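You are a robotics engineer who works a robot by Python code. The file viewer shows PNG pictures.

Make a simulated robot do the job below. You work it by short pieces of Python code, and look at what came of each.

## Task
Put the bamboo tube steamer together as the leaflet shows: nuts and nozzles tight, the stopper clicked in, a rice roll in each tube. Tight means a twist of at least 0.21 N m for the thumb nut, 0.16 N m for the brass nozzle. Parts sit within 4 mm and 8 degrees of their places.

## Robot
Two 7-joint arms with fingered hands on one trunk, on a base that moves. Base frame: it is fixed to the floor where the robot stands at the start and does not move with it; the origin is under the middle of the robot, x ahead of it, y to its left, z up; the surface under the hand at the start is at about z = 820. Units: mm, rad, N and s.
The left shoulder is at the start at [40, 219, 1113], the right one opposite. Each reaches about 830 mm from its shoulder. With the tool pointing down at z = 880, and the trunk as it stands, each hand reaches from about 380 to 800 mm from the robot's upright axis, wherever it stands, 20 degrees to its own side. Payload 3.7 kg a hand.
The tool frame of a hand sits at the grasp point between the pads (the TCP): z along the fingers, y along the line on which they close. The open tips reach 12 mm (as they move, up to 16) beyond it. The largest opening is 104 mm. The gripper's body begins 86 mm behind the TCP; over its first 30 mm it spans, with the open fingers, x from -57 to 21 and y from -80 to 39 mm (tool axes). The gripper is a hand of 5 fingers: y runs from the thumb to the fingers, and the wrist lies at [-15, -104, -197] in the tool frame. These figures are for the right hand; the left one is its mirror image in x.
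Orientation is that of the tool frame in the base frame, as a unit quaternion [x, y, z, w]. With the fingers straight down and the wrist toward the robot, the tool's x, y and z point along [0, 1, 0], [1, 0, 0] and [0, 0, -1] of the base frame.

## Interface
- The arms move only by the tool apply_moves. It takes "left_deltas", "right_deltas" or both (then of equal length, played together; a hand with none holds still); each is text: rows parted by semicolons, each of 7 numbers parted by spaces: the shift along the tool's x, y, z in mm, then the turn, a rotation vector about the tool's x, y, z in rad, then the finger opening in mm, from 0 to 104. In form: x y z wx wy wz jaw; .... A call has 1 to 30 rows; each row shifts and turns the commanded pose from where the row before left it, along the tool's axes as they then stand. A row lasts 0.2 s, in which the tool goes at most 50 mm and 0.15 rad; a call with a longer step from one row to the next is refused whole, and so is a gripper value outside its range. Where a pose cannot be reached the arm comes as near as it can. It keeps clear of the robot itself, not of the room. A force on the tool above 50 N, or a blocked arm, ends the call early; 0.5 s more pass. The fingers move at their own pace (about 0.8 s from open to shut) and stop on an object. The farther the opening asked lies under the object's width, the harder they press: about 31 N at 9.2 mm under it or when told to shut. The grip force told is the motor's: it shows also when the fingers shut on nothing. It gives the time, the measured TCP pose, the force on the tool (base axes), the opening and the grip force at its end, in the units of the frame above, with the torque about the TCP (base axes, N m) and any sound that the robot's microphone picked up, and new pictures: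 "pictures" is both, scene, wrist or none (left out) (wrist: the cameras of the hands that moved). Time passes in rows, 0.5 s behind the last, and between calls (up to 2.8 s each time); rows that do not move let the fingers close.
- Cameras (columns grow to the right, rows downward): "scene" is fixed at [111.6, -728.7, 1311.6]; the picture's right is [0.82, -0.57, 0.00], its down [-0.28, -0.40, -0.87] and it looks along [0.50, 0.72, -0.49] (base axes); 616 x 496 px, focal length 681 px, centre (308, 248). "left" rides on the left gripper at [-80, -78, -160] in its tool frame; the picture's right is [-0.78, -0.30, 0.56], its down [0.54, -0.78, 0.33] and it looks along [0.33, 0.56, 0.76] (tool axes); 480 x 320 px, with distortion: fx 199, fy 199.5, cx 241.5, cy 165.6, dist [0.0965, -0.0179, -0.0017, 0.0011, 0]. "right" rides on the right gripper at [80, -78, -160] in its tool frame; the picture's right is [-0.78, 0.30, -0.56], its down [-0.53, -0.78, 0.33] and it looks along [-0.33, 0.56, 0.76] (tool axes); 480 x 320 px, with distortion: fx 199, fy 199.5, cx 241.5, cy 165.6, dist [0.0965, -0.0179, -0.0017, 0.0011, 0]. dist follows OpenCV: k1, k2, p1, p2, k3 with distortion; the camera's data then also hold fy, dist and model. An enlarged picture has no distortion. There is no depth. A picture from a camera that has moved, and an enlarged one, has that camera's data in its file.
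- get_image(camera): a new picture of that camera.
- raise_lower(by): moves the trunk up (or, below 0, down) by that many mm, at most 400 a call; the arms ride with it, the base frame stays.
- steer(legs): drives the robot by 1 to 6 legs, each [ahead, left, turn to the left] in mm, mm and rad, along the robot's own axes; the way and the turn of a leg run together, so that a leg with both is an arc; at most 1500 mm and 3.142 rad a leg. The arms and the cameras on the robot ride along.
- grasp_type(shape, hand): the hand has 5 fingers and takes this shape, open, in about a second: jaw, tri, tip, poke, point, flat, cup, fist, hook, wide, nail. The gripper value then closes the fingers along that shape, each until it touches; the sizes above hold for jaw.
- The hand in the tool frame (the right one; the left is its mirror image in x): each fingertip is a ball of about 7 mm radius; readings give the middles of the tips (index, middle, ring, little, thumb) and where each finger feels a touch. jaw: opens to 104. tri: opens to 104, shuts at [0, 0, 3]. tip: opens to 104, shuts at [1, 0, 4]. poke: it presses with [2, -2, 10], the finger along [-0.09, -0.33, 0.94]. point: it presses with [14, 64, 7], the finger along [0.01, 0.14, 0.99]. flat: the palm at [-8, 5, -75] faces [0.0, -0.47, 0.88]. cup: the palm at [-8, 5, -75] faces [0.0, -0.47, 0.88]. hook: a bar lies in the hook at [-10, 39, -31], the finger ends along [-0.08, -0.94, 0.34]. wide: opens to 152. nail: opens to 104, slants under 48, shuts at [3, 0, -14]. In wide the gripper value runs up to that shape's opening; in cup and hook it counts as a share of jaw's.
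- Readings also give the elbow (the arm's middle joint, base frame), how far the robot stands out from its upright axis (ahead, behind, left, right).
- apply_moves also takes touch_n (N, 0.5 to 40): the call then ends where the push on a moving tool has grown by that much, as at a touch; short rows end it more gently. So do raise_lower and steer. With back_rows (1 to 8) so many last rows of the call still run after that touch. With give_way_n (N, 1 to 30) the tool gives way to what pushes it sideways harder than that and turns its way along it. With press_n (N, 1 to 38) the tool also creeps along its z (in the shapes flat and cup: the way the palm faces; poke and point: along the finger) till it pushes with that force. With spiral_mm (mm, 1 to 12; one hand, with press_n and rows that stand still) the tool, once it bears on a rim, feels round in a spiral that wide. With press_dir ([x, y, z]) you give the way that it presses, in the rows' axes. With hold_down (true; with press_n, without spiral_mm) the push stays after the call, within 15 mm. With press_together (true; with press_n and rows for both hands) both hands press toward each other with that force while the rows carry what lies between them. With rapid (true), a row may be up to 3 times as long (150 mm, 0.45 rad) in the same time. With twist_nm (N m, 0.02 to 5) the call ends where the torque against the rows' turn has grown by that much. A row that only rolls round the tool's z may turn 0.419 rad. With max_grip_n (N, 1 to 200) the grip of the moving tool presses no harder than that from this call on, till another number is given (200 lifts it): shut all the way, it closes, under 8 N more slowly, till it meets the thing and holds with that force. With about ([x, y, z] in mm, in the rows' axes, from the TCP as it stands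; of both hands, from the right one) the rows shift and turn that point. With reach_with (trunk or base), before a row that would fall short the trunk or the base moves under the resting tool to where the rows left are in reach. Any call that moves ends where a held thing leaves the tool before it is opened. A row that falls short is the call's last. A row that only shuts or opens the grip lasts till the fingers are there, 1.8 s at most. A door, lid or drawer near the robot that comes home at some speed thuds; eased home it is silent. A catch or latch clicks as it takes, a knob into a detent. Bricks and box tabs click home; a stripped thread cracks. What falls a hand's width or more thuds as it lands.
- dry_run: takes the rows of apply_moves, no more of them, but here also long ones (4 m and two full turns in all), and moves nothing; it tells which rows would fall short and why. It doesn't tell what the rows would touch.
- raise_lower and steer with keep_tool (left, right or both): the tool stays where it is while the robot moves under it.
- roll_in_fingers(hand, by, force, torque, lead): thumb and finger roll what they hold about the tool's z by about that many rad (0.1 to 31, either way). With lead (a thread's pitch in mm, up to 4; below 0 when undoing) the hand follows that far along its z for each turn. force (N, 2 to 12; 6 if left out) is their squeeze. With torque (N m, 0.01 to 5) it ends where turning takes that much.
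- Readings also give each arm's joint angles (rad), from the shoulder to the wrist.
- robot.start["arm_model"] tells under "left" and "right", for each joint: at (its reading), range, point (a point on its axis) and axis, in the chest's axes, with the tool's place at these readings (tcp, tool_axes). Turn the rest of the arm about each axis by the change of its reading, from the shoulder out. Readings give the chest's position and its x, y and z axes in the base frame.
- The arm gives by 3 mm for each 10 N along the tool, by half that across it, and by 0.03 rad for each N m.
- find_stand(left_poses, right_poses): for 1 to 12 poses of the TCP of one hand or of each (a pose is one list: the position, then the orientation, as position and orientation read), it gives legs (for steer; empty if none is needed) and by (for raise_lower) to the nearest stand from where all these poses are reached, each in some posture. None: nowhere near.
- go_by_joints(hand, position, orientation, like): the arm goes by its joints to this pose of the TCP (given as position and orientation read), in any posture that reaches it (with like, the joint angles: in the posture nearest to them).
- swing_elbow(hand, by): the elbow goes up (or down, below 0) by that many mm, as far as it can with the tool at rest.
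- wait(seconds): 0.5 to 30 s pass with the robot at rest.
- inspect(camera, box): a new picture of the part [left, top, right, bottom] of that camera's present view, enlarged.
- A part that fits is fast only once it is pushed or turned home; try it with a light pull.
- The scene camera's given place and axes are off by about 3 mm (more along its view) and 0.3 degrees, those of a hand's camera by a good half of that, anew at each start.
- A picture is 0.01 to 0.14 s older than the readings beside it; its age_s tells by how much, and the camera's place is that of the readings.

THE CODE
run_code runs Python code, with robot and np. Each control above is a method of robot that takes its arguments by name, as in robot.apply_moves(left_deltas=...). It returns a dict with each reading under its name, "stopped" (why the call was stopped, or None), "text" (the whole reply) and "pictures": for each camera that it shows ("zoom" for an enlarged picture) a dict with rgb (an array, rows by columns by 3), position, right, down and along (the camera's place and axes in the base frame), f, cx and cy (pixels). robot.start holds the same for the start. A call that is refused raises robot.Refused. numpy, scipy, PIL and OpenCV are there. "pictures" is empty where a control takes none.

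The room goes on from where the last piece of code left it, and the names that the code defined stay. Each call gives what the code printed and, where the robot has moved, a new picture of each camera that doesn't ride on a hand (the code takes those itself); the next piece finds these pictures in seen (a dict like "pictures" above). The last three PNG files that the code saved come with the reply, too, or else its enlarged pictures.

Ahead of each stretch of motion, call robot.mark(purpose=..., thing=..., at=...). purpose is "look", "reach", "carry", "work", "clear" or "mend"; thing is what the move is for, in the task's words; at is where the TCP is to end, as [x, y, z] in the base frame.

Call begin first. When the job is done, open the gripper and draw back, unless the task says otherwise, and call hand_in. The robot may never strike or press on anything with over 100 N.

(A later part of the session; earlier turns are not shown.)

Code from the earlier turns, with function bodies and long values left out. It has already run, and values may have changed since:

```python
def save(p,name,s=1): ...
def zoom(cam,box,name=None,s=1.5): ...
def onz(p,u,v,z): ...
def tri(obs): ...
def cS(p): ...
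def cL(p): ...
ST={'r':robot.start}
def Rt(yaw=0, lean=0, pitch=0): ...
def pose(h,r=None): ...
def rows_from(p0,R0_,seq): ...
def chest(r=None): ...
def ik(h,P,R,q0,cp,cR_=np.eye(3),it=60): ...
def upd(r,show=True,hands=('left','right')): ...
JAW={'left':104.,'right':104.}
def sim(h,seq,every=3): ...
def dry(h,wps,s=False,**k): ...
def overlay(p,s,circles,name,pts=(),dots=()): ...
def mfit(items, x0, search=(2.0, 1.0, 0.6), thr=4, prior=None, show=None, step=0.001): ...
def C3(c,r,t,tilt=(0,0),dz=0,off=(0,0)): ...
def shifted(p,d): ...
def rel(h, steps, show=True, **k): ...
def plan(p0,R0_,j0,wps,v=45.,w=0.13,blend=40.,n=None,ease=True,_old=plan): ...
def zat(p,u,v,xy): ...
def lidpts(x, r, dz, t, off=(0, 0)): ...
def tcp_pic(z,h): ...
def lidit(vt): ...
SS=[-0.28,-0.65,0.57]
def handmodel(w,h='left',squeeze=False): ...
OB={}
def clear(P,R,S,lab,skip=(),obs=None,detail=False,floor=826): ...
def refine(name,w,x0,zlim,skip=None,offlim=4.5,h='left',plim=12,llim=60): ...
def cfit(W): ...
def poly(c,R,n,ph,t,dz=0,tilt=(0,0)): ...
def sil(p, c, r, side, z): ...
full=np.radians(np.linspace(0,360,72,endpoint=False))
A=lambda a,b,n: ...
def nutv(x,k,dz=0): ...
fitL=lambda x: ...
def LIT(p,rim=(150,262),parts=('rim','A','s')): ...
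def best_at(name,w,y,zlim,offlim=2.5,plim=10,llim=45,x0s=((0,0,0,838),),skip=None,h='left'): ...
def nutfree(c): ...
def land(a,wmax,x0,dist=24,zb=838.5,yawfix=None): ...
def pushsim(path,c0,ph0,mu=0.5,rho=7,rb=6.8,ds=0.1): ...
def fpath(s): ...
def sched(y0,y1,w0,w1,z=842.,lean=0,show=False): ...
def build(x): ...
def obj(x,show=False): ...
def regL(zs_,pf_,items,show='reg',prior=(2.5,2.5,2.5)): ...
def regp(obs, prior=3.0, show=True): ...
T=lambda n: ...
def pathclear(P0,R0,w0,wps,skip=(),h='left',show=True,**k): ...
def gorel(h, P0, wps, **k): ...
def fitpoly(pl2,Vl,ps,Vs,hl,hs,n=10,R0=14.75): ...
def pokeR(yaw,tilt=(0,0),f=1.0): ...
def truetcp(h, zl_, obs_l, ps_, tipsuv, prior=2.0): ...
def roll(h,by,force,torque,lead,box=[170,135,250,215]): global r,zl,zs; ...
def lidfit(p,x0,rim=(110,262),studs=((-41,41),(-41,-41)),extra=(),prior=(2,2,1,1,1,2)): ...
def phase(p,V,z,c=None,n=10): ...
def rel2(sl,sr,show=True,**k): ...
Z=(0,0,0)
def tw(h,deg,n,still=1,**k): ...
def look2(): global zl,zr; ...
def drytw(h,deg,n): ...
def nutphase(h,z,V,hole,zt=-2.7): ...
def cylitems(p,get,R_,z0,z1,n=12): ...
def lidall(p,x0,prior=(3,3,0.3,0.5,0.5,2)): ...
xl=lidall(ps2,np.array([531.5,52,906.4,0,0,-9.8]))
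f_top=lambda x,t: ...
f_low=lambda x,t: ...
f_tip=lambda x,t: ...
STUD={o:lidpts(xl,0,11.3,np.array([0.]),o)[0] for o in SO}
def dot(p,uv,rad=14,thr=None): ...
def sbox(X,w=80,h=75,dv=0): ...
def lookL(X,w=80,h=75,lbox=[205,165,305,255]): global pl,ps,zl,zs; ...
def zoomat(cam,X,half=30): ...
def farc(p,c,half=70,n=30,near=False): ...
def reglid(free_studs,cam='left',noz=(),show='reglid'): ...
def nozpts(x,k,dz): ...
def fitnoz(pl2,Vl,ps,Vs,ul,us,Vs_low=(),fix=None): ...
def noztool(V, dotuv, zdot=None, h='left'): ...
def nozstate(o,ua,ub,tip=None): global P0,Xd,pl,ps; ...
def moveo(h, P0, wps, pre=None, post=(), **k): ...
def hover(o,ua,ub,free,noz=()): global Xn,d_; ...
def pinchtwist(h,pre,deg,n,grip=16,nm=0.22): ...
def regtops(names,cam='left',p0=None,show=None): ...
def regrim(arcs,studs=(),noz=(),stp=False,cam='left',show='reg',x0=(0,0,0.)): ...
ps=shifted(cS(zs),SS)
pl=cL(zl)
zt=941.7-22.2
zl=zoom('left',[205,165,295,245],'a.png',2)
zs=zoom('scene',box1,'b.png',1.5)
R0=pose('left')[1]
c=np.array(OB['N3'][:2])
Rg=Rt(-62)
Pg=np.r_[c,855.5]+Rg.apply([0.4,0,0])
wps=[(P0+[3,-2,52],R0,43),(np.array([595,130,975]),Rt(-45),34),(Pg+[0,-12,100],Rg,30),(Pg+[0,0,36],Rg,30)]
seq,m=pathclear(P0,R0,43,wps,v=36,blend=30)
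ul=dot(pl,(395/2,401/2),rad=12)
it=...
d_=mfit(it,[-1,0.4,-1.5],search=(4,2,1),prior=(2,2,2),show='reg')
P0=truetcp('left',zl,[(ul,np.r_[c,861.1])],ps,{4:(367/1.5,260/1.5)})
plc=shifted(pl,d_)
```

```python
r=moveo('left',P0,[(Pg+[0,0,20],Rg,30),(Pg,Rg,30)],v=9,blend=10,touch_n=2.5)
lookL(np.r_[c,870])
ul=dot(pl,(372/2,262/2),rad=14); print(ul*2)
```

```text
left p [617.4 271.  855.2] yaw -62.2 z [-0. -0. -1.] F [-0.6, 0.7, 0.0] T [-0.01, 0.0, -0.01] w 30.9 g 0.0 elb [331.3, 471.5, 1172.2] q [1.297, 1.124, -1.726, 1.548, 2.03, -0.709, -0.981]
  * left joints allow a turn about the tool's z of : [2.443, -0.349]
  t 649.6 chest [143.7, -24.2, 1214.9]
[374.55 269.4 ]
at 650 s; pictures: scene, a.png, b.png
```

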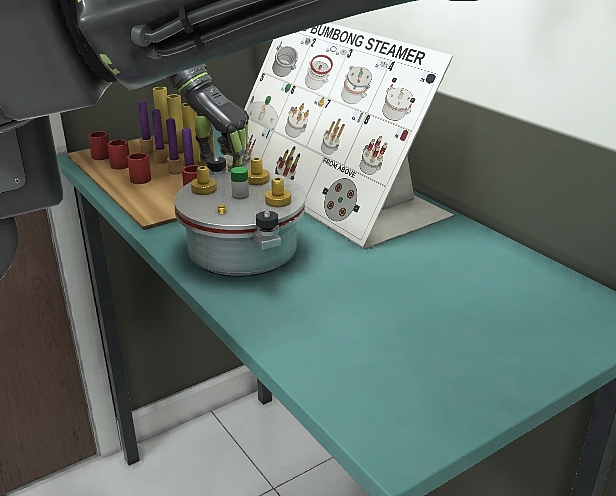

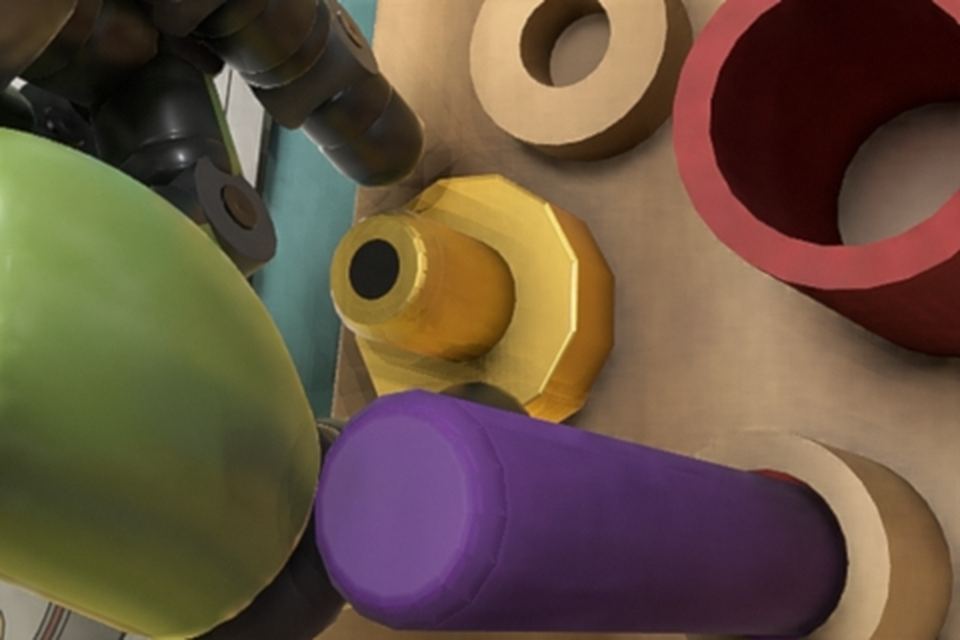

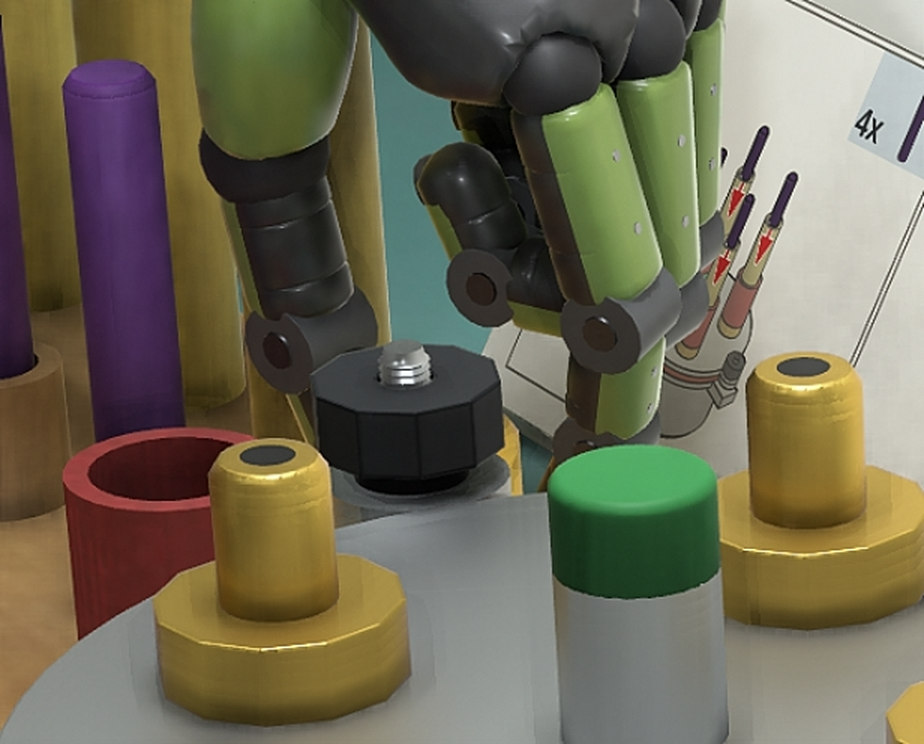

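```python
r=rel('left',[(Z,None,0),(Z,None,0)],max_grip_n=9); print(r['left_fingertips'])
zl=zoom('left',[205,165,305,255],'a.png',2)
for k in('N3','N3f'): OB.pop(k)
P0=Pg.copy(); R0=pose('left')[1]
o=(-41,-41); Rp=Rt(-50); Pp=np.r_[STUD[o][:2],918.1+29.5+8]
wps=[(P0+[0,-3,75],R0,0),(np.array([590,190,990]),Rt(-60),0),(np.array([500,40,992]),Rp,0),(Pp,Rp,0)]
seq,m=pathclear(P0,R0,16,[(a,b,16) for a,b,_ in wps],v=36,blend=30)
for P,R,j in seq:
    print(clear(P,R,np.array([[0,0,20,10.]]+[[10*np.cos(t),10*np.sin(t),22,9.] for t in np.arange(0,6.28,.7)]),np.array(['noz']*10),detail=True)[:2])
sim('left',seq); res=dry('left',wps,v=36,blend=30)
```

```text
left p [617.1 271.2 855.4] yaw -62.2 z [-0. -0. -1.] F [0.4, 0.2, 1.4] T [-0.02, -0.02, 0.03] w 9.3 g 9.1 elb [329.4, 473.4, 1173.8] q [1.297, 1.126, -1.724, 1.55, 2.03, -0.709, -0.983]
  * left_mean force : [0.16, -0.02, 0.17]
  * left_touch : [[-1.3, 7.3, 5.5], None, None, None, [-0.2, -9.4, 3.6]]
  * right_mean force : [0.22, -0.21, -0.26]
  * left joints allow a turn about the tool's z of : [2.443, -0.349]
  t 651.3 chest [143.7, -24.2, 1214.9]
[[-0.7, 10.5, 5.5], [8.9, -3.0, -53.0], [25.0, -7.0, -61.1], [35.9, -7.8, -66.5], [0.2, -15.0, 2.8]]
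[618.1 270.2 869.3] yaw -62 16 [('R1', 'thumb', 10.6), ('T1', 'thumb', 11.1), ('W', 'index', 26.1)]
[618.1 269.1 897. ] yaw -62 16 [('T1', 'thumb', 14.4), ('R1', 'thumb', 17.3), ('S1', 'thumb', 40.8)]
[615.5 260.9 930. ] yaw -62 16 [('R1', 'thumb', 28.3), ('T1', 'thumb', 29.2), ('S1', 'thumb', 58.9)]
[607.2 237.5 953.7] yaw -61 16 [('R1', 'thumb', 47.8), ('T1', 'thumb', 60.5), ('S1', 'thumb', 75.1)]
[597.6 211.1 973.8] yaw -61 16 [('earA', 'index', 64.1), ('R1', 'thumb', 75.4), ('pot', 'index', 88.7)]
[584.8 182.4 987.9] yaw -59 16 [('earA', 'index', 58.1), ('pot', 'index', 80.6), ('Z4141', 'index', 81.1)]
[567.6 152.6 990.5] yaw -58 16 [('earA', 'thumb', 51.7), ('Z4141', 'index', 58.5), ('F4141', 'index', 70.2)]
[549.8 123.  990.9] yaw -56 16 [('Z4141', 'index', 45.0), ('earA', 'thumb', 52.2), ('Z-4141', 'thumb', 59.4)]
[532.   93.3 991.3] yaw -54 16 [('STP', 'index', 39.2), ('Z-4141', 'thumb', 41.8), ('Z4141', 'index', 47.7)]
[514.2  63.7 991.6] yaw -52 16 [('STP', 'index', 35.0), ('Z-4141', 'thumb', 41.1), ('F-4141', 'thumb', 61.4)]
[497.   36.2 981.3] yaw -50 16 [('STP', 'index', 32.8), ('Z-4141', 'thumb', 48.0), ('Z41-41', 'index', 57.1)]
[487.9  23.1 964.8] yaw -50 16 [('STP', 'index', 35.8), ('pot', 'thumb', 47.2), ('Z-4141', 'thumb', 52.9)]
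[483.8  17.4 955.6] yaw -50 16 [('pot', 'thumb', 38.0), ('STP', 'index', 40.4), ('earB', 'index', 43.6)]
[('W', 'noz', 9.0), ('floor', 'noz', 14.3)]
[('S1', 'noz', 27.1), ('T1', 'noz', 29.8)]
[('R1', 'noz', 35.2), ('T1', 'noz', 38.2)]
[('R1', 'noz', 48.1), ('S1', 'noz', 56.6)]
[('earA', 'noz', 46.9), ('R1', 'noz', 71.7)]
[('earA', 'noz', 34.7), ('pot', 'noz', 62.1)]
[('earA', 'noz', 31.5), ('Z4141', 'noz', 48.6)]
[('Z4141', 'noz', 31.5), ('earA', 'noz', 32.5)]
[('STP', 'noz', 22.0), ('Z-4141', 'noz', 23.1)]
[('STP', 'noz', 14.3), ('Z-4141', 'noz', 25.1)]
[('STP', 'noz', 11.5), ('Z-4141', 'noz', 38.1)]
[('STP', 'noz', 20.6), ('pot', 'noz', 27.0)]
[('pot', 'noz', 17.8), ('STP', 'noz', 27.1)]
   0 [618. 270. 869.] e0.2 elb [ 330.  471. 1176.] [ 1.32  1.13 -1.72  1.56  2.03 -0.74 -0.96]
   3 [607. 237. 954.] e0.0 elb [ 320.  479. 1206.] [ 1.52  1.19 -1.71  1.76  1.9  -0.84 -0.66]
   6 [568. 153. 990.] e0.0 elb [ 336.  471. 1223.] [ 1.64  1.13 -1.75  2.07  1.6  -0.81 -0.09]
   9 [514.  64. 992.] e0.0 elb [ 387.  436. 1228.] [ 1.65  0.94 -1.77  2.32  1.15 -0.88  0.63]
   12 [484.  17. 956.] e0.0 elb [ 426.  397. 1201.] [ 1.53  0.76 -1.79  2.37  0.85 -0.99  0.95]
13 rows: every row is in reach
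at 651 s; pictures: scene, a.png
```

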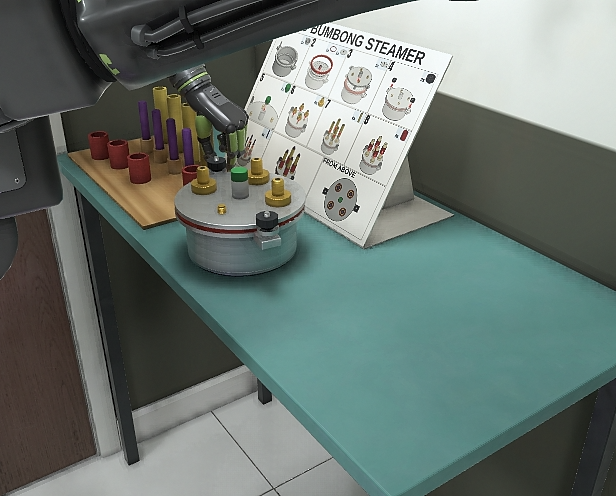

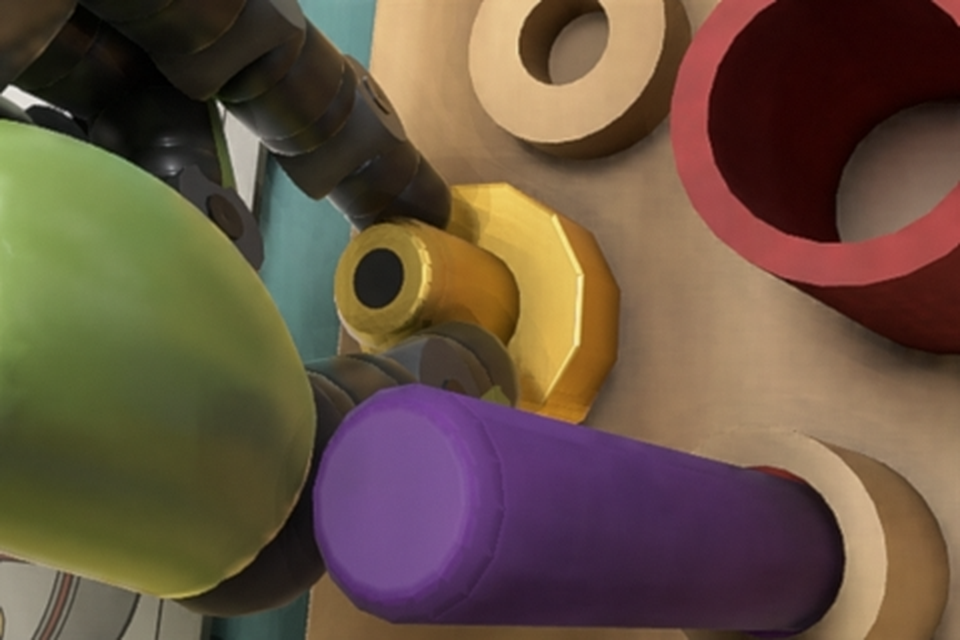

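```python
robot.mark(purpose='carry',thing='brass nozzle',at=[*STUD[o][:2].round(1).tolist(),942])
wps=[(P0+[0,-3,75],R0,0),(np.array([590,190,992]),Rt(-60),0),(np.array([494,32,996]),Rp,0),(Pp,Rp,0)]
seq=[(P0+[0,0,3],R0,0),(P0+[0,0,11],R0,0)]+plan(P0+[0,0,11],R0,0,wps,v=30,blend=25)
r=robot.apply_moves(left_deltas=rows_from(P0,R0,seq)); upd(r,hands=('left',)); print(r['left_fingertips'])
lookL(np.r_[STUD[o][:2],935])
```

```text
left p [485.5  18.2 958.1] yaw -50.0 z [-0. -0. -1.] F [0.9, 1.5, -0.9] T [-0.01, 0.02, 0.01] w 10.8 g 9.2 elb [426.1, 398.2, 1202.3] q [1.573, 0.756, -1.803, 2.379, 0.878, -0.981, 0.969]
  * left_touch : [[-0.9, 7.0, 4.0], None, None, None, [0.4, -9.7, 3.1]]
  * left joints allow a turn about the tool's z of : [3.84, -1.92]
  t 655.7 chest [145.9, -25.4, 1208.4]
[[-1.4, 11.3, 4.4], [9.5, -1.7, -58.8], [24.8, -5.3, -66.1], [37.2, -6.0, -70.0], [0.2, -15.0, 2.8]]
at 656 s; pictures: scene, a.png, b.png
```

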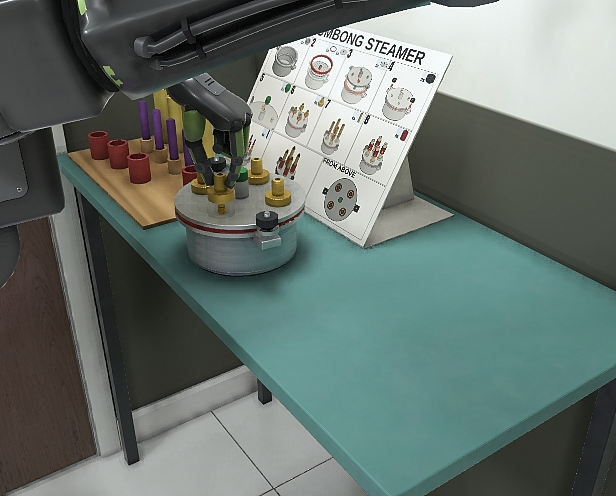

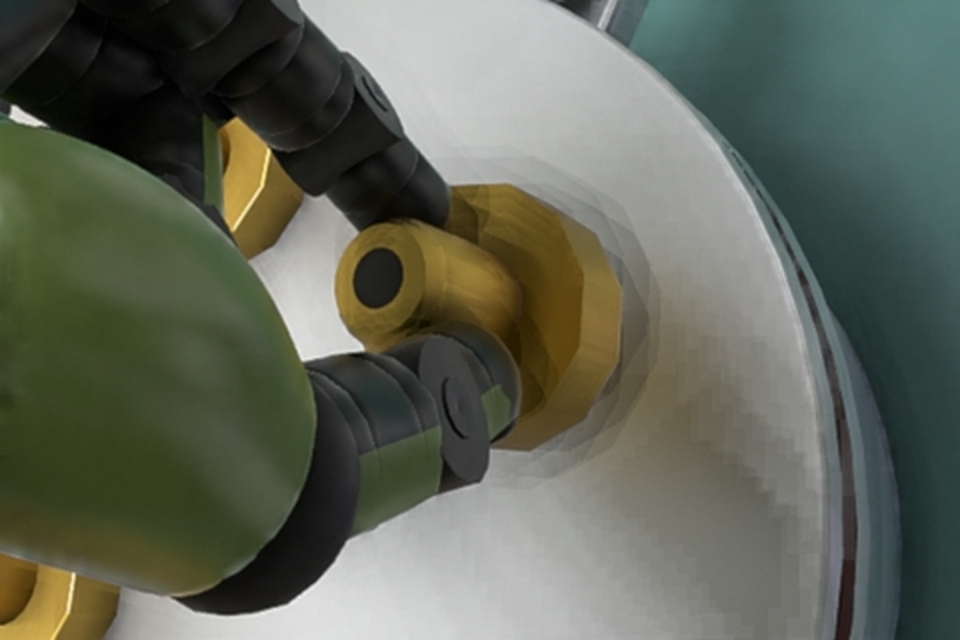

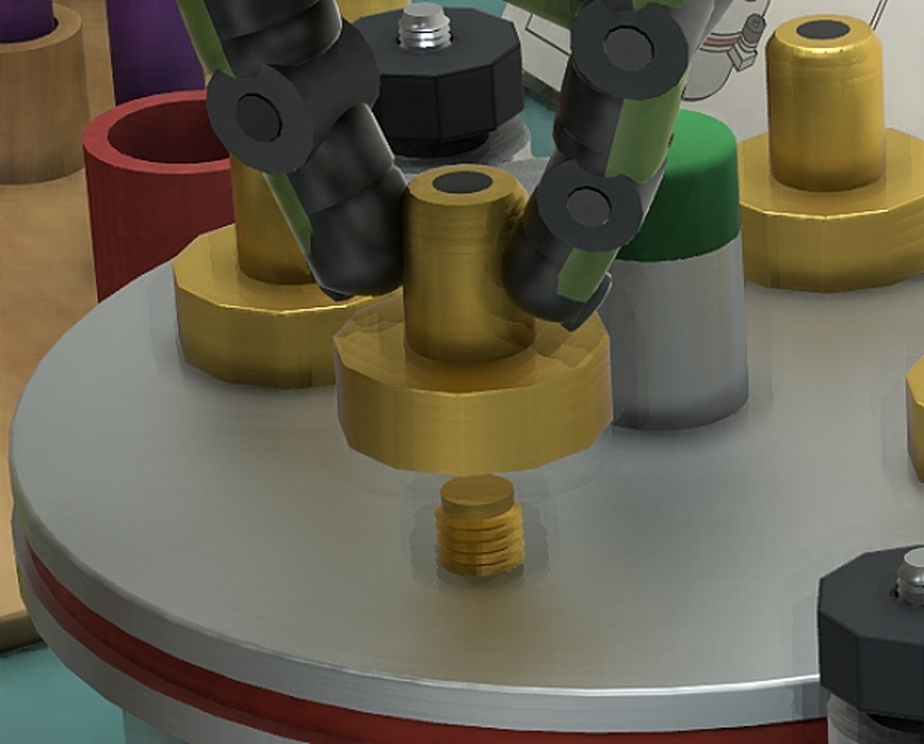

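```python
d_=regrim([(-150,-110),(160,210)],[],noz=[(-41,41)],x0=(0,0,-1))
# nut B stud top as a further mark
ul=dot(pl,(378/2,277/2)); us=dot(ps,(462/1.5,182/1.5),rad=10); print(ul*2,us*1.5)
Xn,e=tri([(shifted(pl,d_),*ul),(ps,*us)]); print('dot',Xn,e,'stud',STUD[o],'corr',(STUD[o]-Xn)[:2].round(2),'gap',round(Xn[2]-35-918.1,1))
P=tcp_pic(zl,'left')+d_; print('tcp',P,'dot in tool',pose('left')[1].inv().apply(Xn-P))
overlay(ps,1.5,[],'b.png',pts=[STUD[o],Xn,Xn-[0,0,22.2]],dots=[C3(Xn,18.3,full,(0,0),-22.2),C3(Xn,18.3,full,(0,0),-34.5)])
overlay(shifted(pl,d_),2,[],'a.png',pts=[Xn],dots=[C3(Xn,18.3,full,(0,0),-22.2),C3(Xn,18.3,full,(0,0),-34.5),lidpts(xl,92.6,0,full)])
```

```text
reg [ 1.79 -1.68 -0.94] [(29, 0.09), (28, 0.36), (36, 0.15)]
[378.65 277.84] [462.44 182.51]
dot [484.71  17.87 962.55] [0.01 0.01] stud [483.81  17.4  918.05] corr [-0.9  -0.46] gap 9.5
tcp [486.8   16.86 955.53] dot in tool [-0.97 -2.13 -7.02]
at 656 s; pictures: b.png, a.png
```

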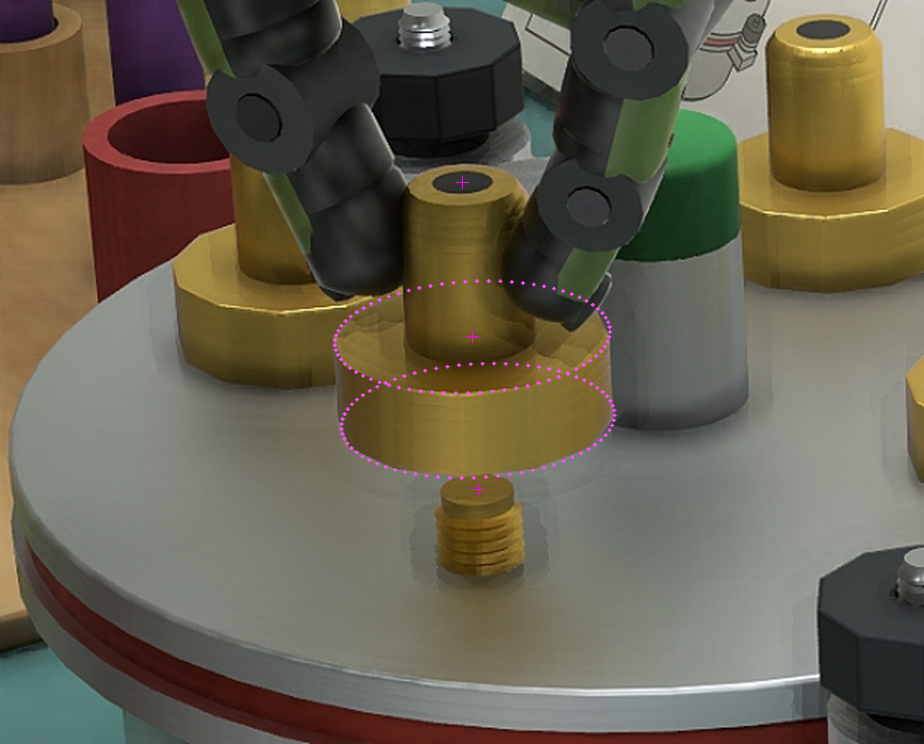

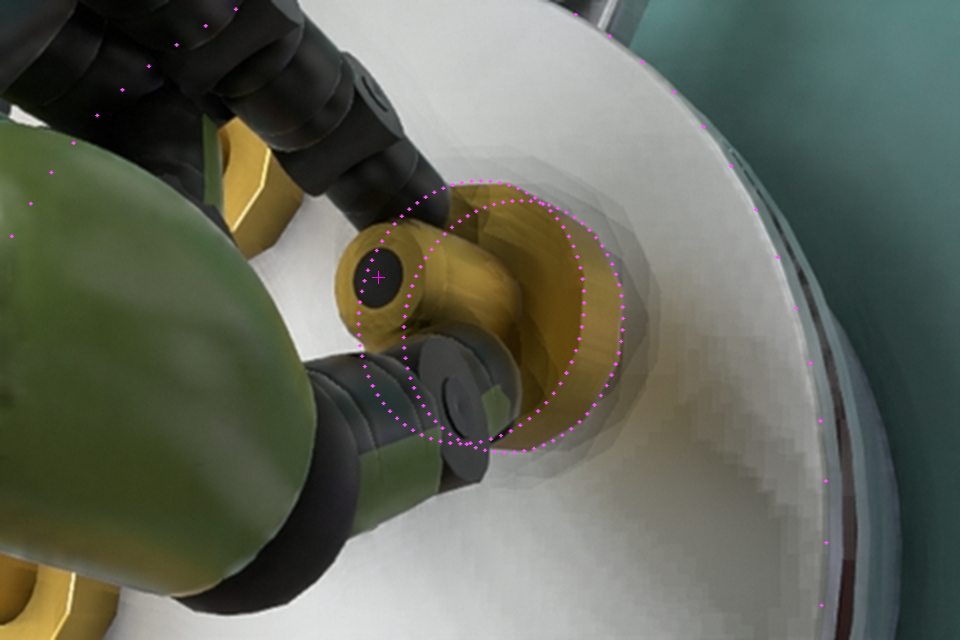

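```python
r=rel('left',[((-0.4,-0.3,-3.5),),((-0.2,-0.2,-3.5),),((0,0,-2.5),)]+[((0,0,-1.2),)]*7,touch_n=2.2)
lookL(np.r_[STUD[o][:2],930])
box1=sbox(np.r_[STUD[o][:2],930])
```

```text
STOPPED: stopped in row 10 (left hand): the force on the tool changed by as much as was asked; the commanded pose now lies on the row's line, as far along as the tool got
left p [484.2  16.6 939.9] yaw -50.0 z [-0. -0. -1.] F [-1.1, -0.9, 0.4] T [-0.02, 0.0, 0.01] w 10.1 g 9.1 elb [426.8, 394.9, 1193.4] q [1.524, 0.752, -1.819, 2.368, 0.817, -0.972, 0.974]
  * left_touch : [[-0.8, 6.9, 3.7], None, None, None, [-1.0, -10.3, 3.1]]
  * left joints allow a turn about the tool's z of : [3.84, -1.92]
  * stopped in row 10 (left hand) : the force on the tool changed by as much as was asked; the commanded pose now lies on the row's line, as far along as the tool got
  t 658.3 chest [145.6, -25.7, 1208.4]
at 658 s; pictures: scene, a.png, b.png
```

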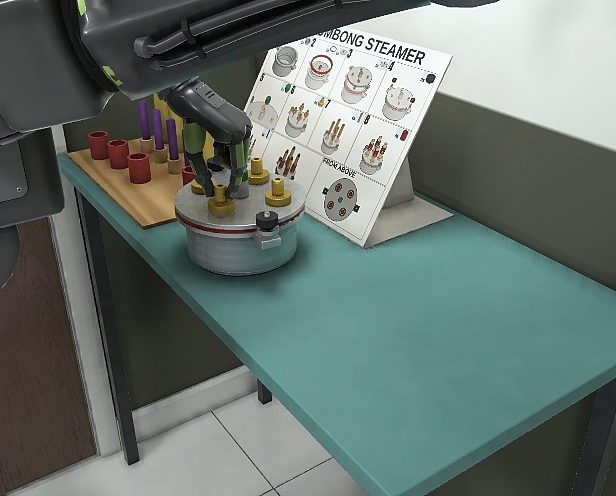

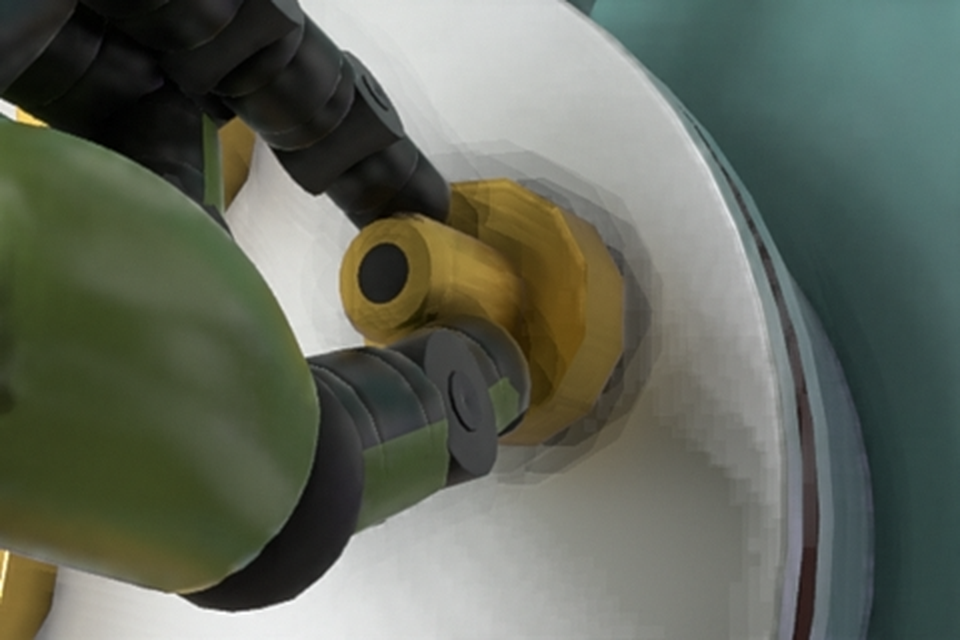

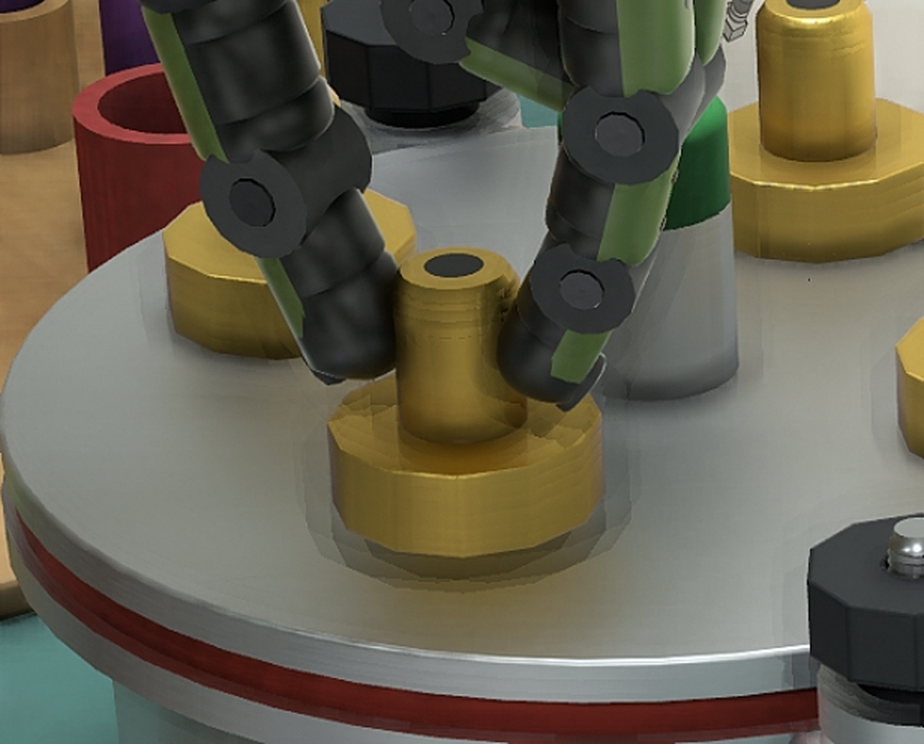

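```python
us=dot(ps,(453/1.5,265/1.5),rad=10); Xs=zat(ps,*us,STUD[o][:2]); print(Xs); Xd=np.r_[STUD[o][:2],Xs[2]]
d_=regrim([(-150,-110),(160,210)],[],noz=[(-41,41)],x0=(1.8,-1.7,-1)); P0=tcp_pic(zl,'left')+d_; print(P0,'dot in tool',pose('left')[1].inv().apply(Xd-P0))
R_=Rt(-52); Pf=np.r_[Xd[:2],Xd[2]-22.2]+R_.apply([0.6,0,0])
if abs(Xs[2]-946.6)<1.2:
    robot.mark(purpose='work',thing='brass nozzle',at=Pf.round(1).tolist())
    JAW['left']=10
    r=moveo('left',P0,[(Pf+[0,0,9],R_,44),(Pf,R_,44)],pre=44,v=6,touch_n=3)
    lookL(np.r_[STUD[o][:2],930])
    d_=regrim([(-150,-110),(160,210)],[],noz=[(-41,41)],x0=d_); P0=tcp_pic(zl,'left')+d_; print(P0,'dot in tool',pose('left')[1].inv().apply(Xd-P0))
    save(zl,'a.png',2); save(zs,'b.png',1.5)
```

```text
[483.59  17.52 946.74]
reg [ 2.05  0.44 -2.  ] [(28, 0.08), (25, 0.38), (36, 0.08)]
[486.44  17.38 939.27] dot in tool [-2.01 -1.72 -7.47]
left p [480.5  18.1 925.9] yaw -51.8 z [-0.    0.01 -1.  ] F [0.2, 0.4, -0.3] T [-0.03, 0.0, 0.0] w 44.0 g 0.0 elb [427.5, 398.4, 1182.0] q [1.491, 0.75, -1.841, 2.354, 0.777, -0.949, 0.944]
  * left joints allow a turn about the tool's z of : [0.524, -1.92]
  t 660.5 chest [145.8, -25.5, 1208.4]
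reg [ 1.73 -0.02 -1.83] [(30, 0.1), (18, 0.24), (36, 0.07)]
[484.07  18.21 924.25] dot in tool [ -0.62   0.36 -22.5 ]
at 661 s; pictures: scene, a.png, b.png
```

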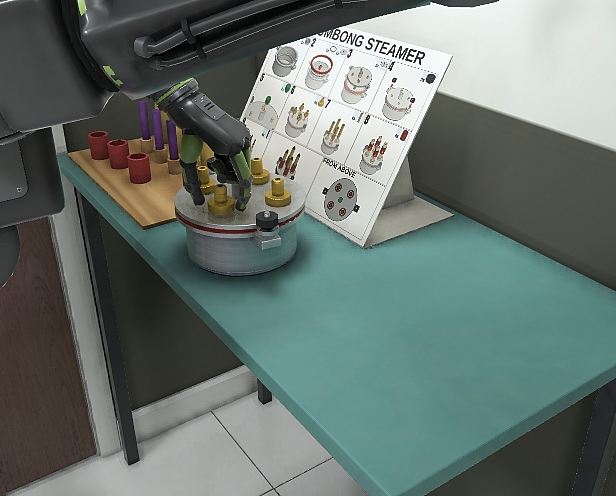

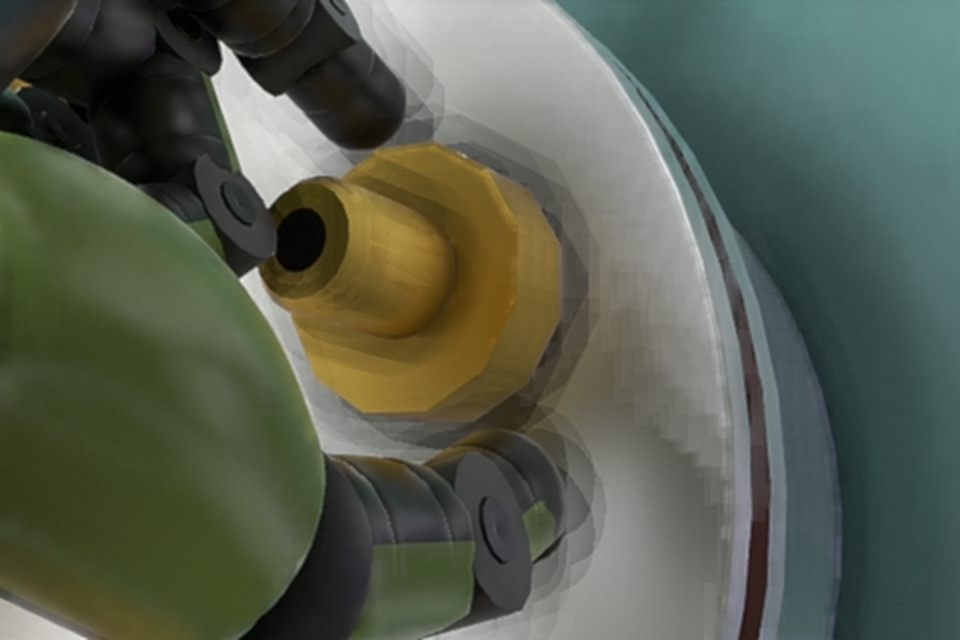

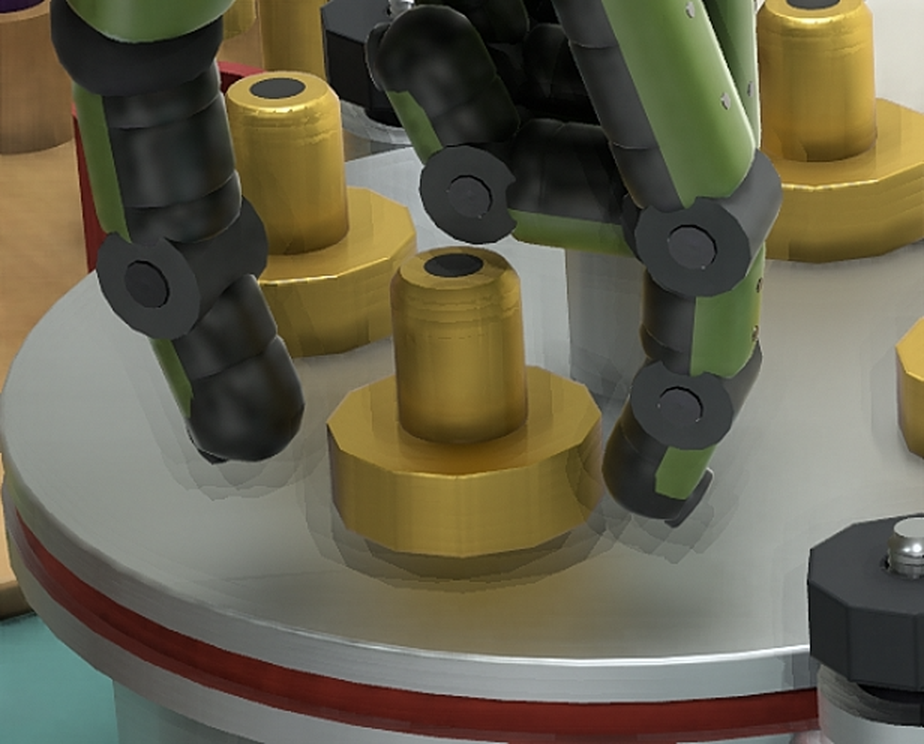

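```python
roll('left',17,6,0.06,2.0,box1)
```

```text
STOPPED: the twist at the wrist rose to the torque asked for
left p [481.7  18.6 921.3] yaw -51.7 z [-0.  0. -1.] F [-1.0, 0.0, -0.2] T [-0.01, -0.02, -0.03] w 33.2 g 0.0 elb [427.9, 397.3, 1180.3] q [1.471, 0.754, -1.843, 2.349, 0.754, -0.942, 0.949]
  * left_mean force : [0.4, -1.07, 0.01]
  * right_mean force : [0.03, -0.04, 0.0]
  * fingers rolled : 14.207
  * strokes : 21
  t 704.9 chest [145.6, -25.4, 1208.5]
[-7.8, 26.2, 5.2] [8.3, -25.1, 3.5]
ngers rolled: 14.207
strokes: 21
stopped: the twist at the wrist rose to the torque asked for
at 705 s; pictures: scene, a.png, b.png
```

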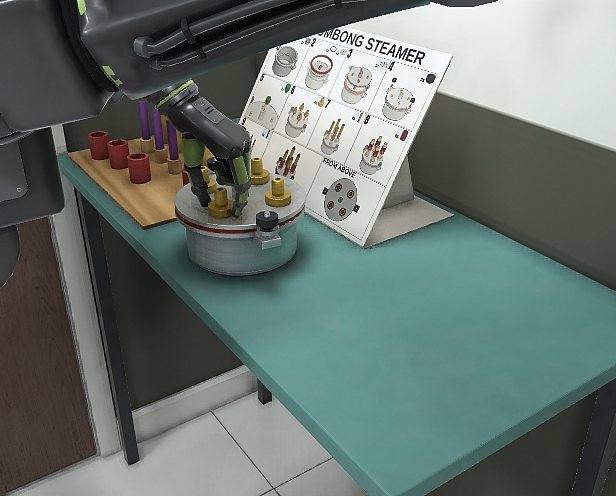

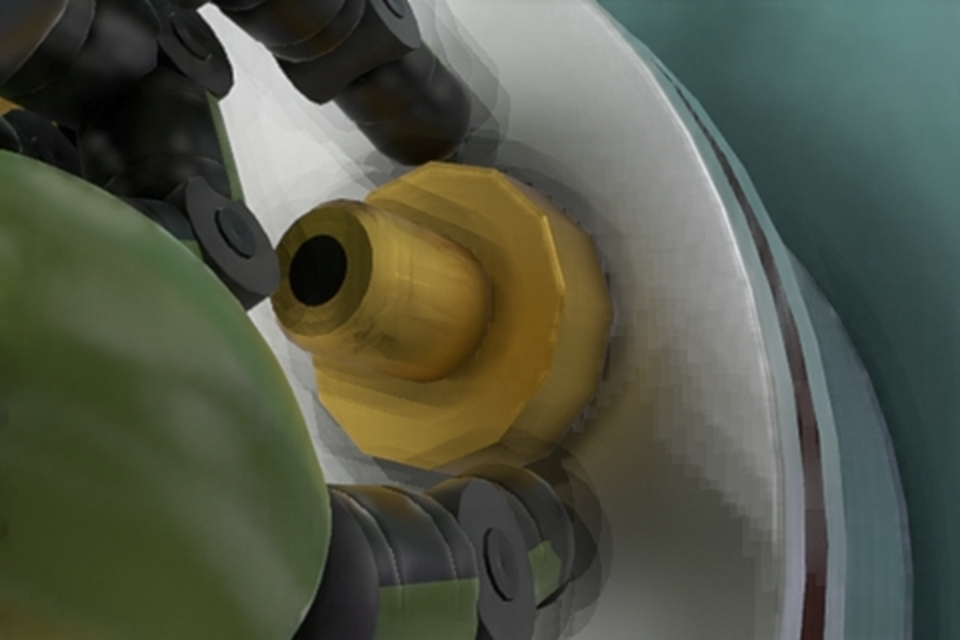

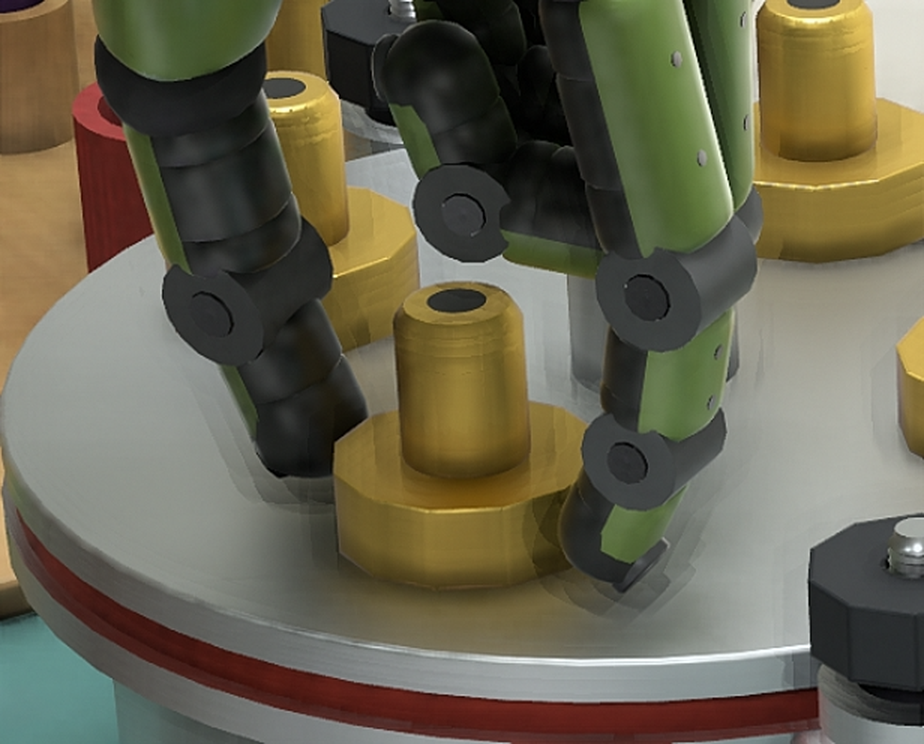

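```python
ps=shifted(cS(zs),SS); pl=cL(zl)
us=dot(ps,(457/1.5,300/1.5),rad=10); Xs=zat(ps,*us,STUD[o][:2]); print(Xs); Xd=np.r_[STUD[o][:2],941.7]
d_=regrim([(-150,-110),(160,210)],[],noz=[(-41,41)],x0=d_); P=tcp_pic(zl,'left')+d_; dt=pose('left')[1].inv().apply(Xd-P); print(P,'dot in tool',dt)
plc=shifted(pl,d_); cc=onz(plc,318/2,270/2,941.7); print(cc)
_,ph1=phase(plc,np.array([(433,161),(494,168),(545,215),(562,290),(549,372)])/2,zt,cc[:2],12)
_,ph2=phase(ps,np.array([(336,474),(368,499),(432,511),(505,507)])/1.5,zt,Xd[:2],12)
save(zl,'a.png',2)
```

```text
[483.68  17.47 941.59]
reg [ 2.36  0.12 -1.1 ] [(30, 0.04), (23, 0.36), (36, 0.08)]
[483.85  17.98 919.62] dot in tool [ -0.37   0.39 -22.08]
[483.72  17.66 941.7 ]
centre [483.86  17.63] R 18.4 vertex phase -13.2 [16. 17. 17. 17. 18.]
centre [482.66  16.41] R 17.6 vertex phase -12.1 [19. 18. 17. 17.]
at 705 s; pictures: a.png
```

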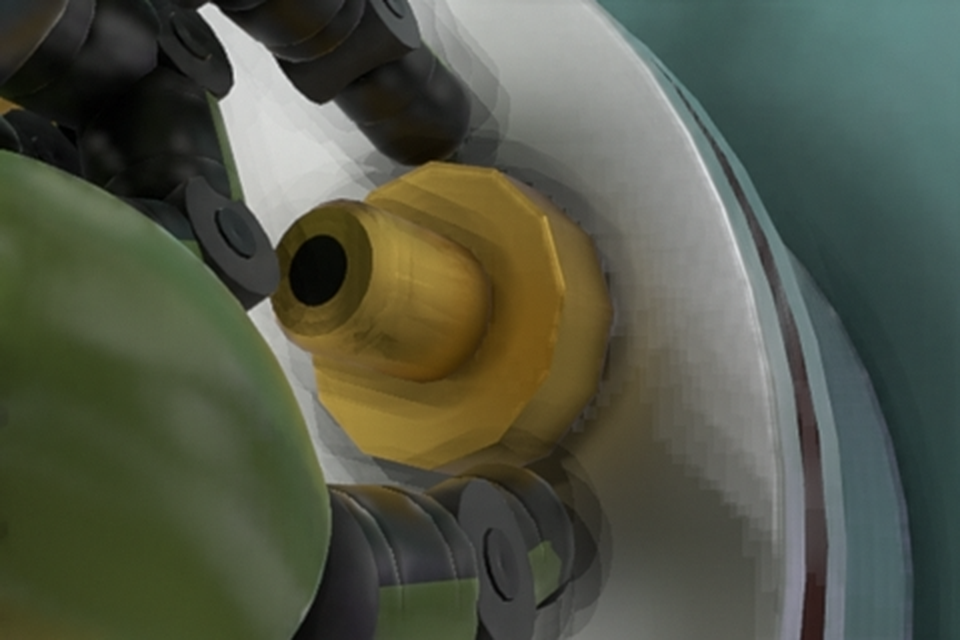

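```python
a=np.radians(6.0)
pre=['0 0 0 0 0 0 45','0 0.3 0.3 0 0 %.5f 42'%a,'0 0 0 0 0 0 42']
print(robot.dry_run(left_deltas='; '.join(pre+['0 0 0 0 0 %.5f 0'%np.radians(3)]*18))['text'].split('\n')[0])
r=pinchtwist('left',pre,54,18)
zl=zoom('left',[205,165,295,245],'a.png',2); zs=zoom('scene',box1,'b.png',1.5)
```

```text
every row is in reach
STOPPED: stopped in row 12 (left hand): the torque grew by the amount asked; the commanded pose is now the measured one
left p [482.1  18.8 921.6] yaw -73.7 z [-0. -0. -1.] F [1.2, 0.1, -0.4] T [0.01, 0.0, 0.23] w 29.1 g 16.0 elb [426.8, 399.1, 1215.5] q [1.628, 0.757, -1.979, 2.234, 1.152, -0.63, 0.349]
  * left_touch : [[0.1, 17.2, 4.6], None, None, None, [-0.8, -16.9, 2.8]]
  * left joints allow a turn about the tool's z of : [3.491, -2.269]
  * stopped in row 12 (left hand) : the torque grew by the amount asked; the commanded pose is now the measured one
  t 709.4 chest [143.9, -25.4, 1208.1]
tips [1.2, 22.4, 4.6] [-1.9, -21.4, 3.0]
at 709 s; pictures: scene, a.png, b.png
```

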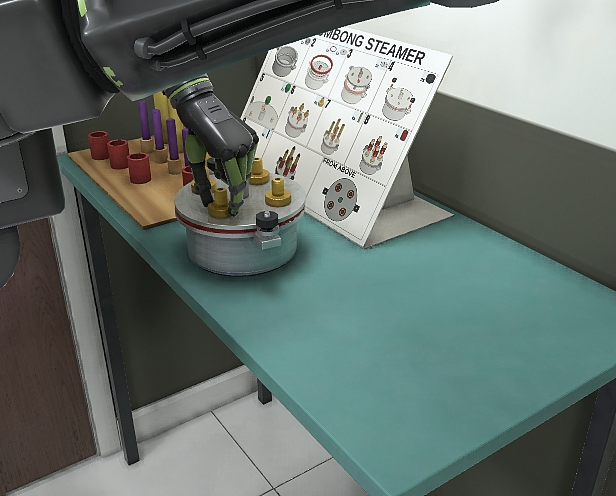

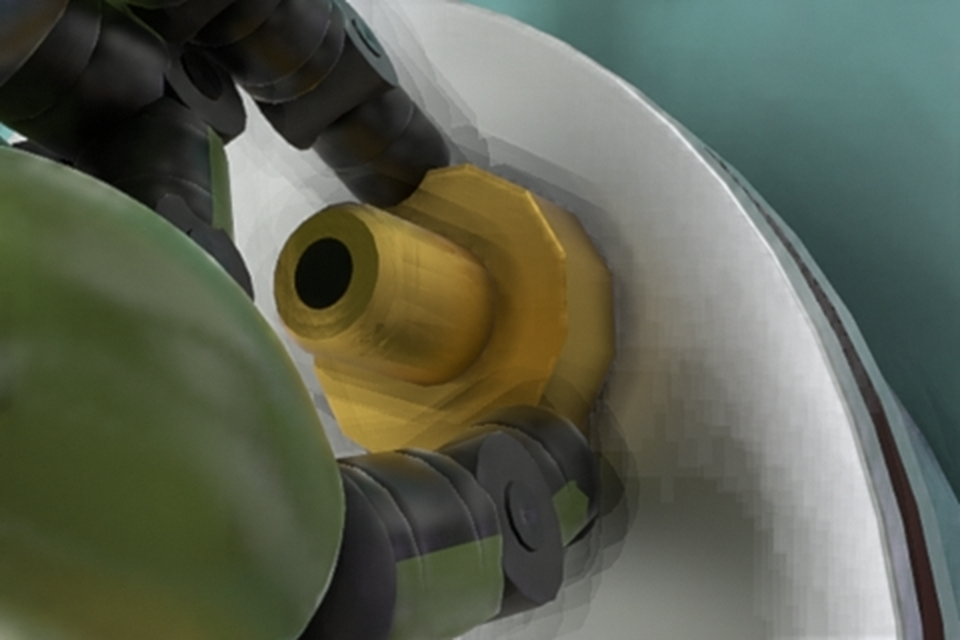

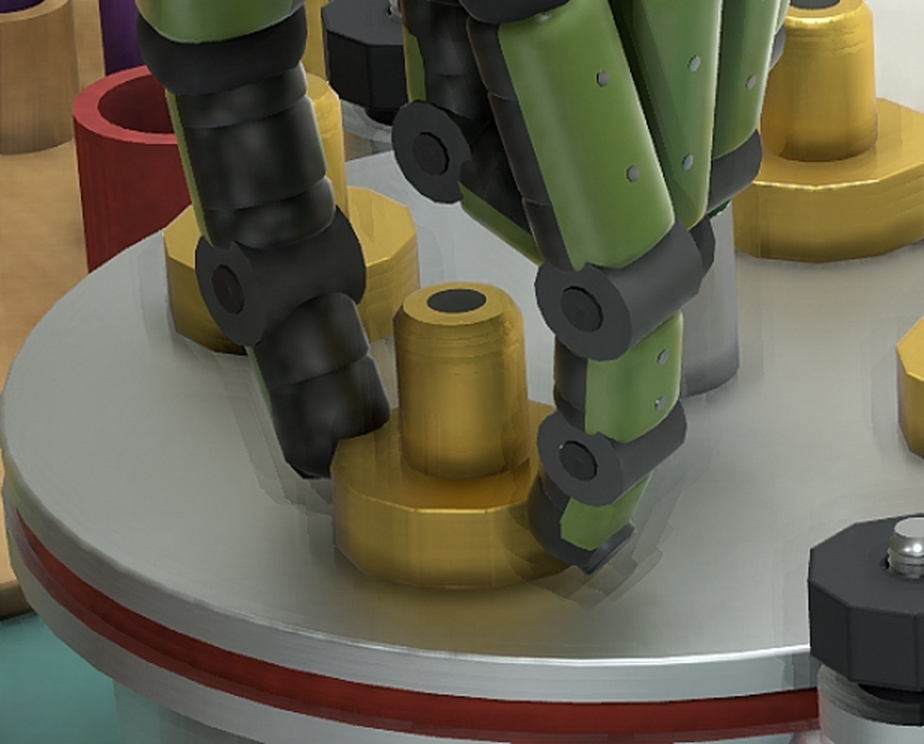

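```python
OB['Z%d%d'%o]=(*STUD[o][:2],8.4,941.8); OB['F%d%d'%o]=(*STUD[o][:2],18.5,919.5)
cp,cr=chest(); q0=np.array(ST['r']['left_joint angles'])
for oo in [(41,-41),(-41,-41),(41,41),(-41,41)]:
    for y in (0,-25,-50,-75):
        out=[]
        for z in (1023,1065,1140):
            q,e,pts=ik('left',np.r_[STUD[oo][:2],z],Rt(y),q0.copy(),cp,cr); out.append('e%.1f q4 %.2f q6 %.2f'%(e,q[3],q[5]))
        print(oo,y,' | '.join(out))
```

```text
(41, -41) 0 e0.3 q4 2.15 q6 -1.61 | e0.0 q4 2.13 q6 -1.60 | e0.0 q4 2.05 q6 -1.59
(41, -41) -25 e0.0 q4 2.17 q6 -1.22 | e0.1 q4 2.15 q6 -1.23 | e0.1 q4 2.07 q6 -1.25
(41, -41) -50 e0.0 q4 2.09 q6 -0.87 | e0.0 q4 2.08 q6 -0.91 | e0.3 q4 2.00 q6 -0.98
(41, -41) -75 e0.0 q4 1.94 q6 -0.71 | e0.0 q4 1.92 q6 -0.78 | e0.2 q4 1.85 q6 -0.95
(-41, -41) 0 e0.0 q4 2.42 q6 -1.81 | e0.0 q4 2.40 q6 -1.78 | e0.0 q4 2.31 q6 -1.71
(-41, -41) -25 e0.0 q4 2.46 q6 -1.39 | e0.0 q4 2.44 q6 -1.37 | e0.0 q4 2.35 q6 -1.35
(-41, -41) -50 e0.1 q4 2.40 q6 -0.98 | e0.1 q4 2.38 q6 -1.00 | e0.0 q4 2.29 q6 -1.04
(-41, -41) -75 e0.0 q4 2.26 q6 -0.71 | e0.1 q4 2.25 q6 -0.78 | e0.0 q4 2.16 q6 -0.91
(41, 41) 0 e0.0 q4 2.23 q6 -1.46 | e0.0 q4 2.21 q6 -1.47 | e0.0 q4 2.13 q6 -1.50
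(41, 41) -25 e0.0 q4 2.21 q6 -1.08 | e0.0 q4 2.19 q6 -1.11 | e0.0 q4 2.11 q6 -1.18
(41, 41) -50 e0.0 q4 2.09 q6 -0.78 | e0.0 q4 2.08 q6 -0.84 | e0.0 q4 2.00 q6 -0.97
(41, 41) -75 e0.0 q4 1.92 q6 -0.78 | e0.1 q4 1.90 q6 -0.87 | e0.0 q4 1.83 q6 -1.03
(-41, 41) 0 e2.1 q4 2.51 q6 -1.62 | e0.1 q4 2.50 q6 -1.61 | e0.0 q4 2.40 q6 -1.59
(-41, 41) -25 e0.0 q4 2.51 q6 -1.20 | e0.0 q4 2.49 q6 -1.22 | e0.0 q4 2.39 q6 -1.27
(-41, 41) -50 e0.0 q4 2.40 q6 -0.87 | e0.0 q4 2.38 q6 -0.93 | e0.0 q4 2.29 q6 -1.04
(-41, 41) -75 e0.0 q4 2.24 q6 -0.75 | e0.0 q4 2.22 q6 -0.85 | e0.0 q4 2.14 q6 -1.02
at 709 s; pictures: none, as the robot has not moved
```

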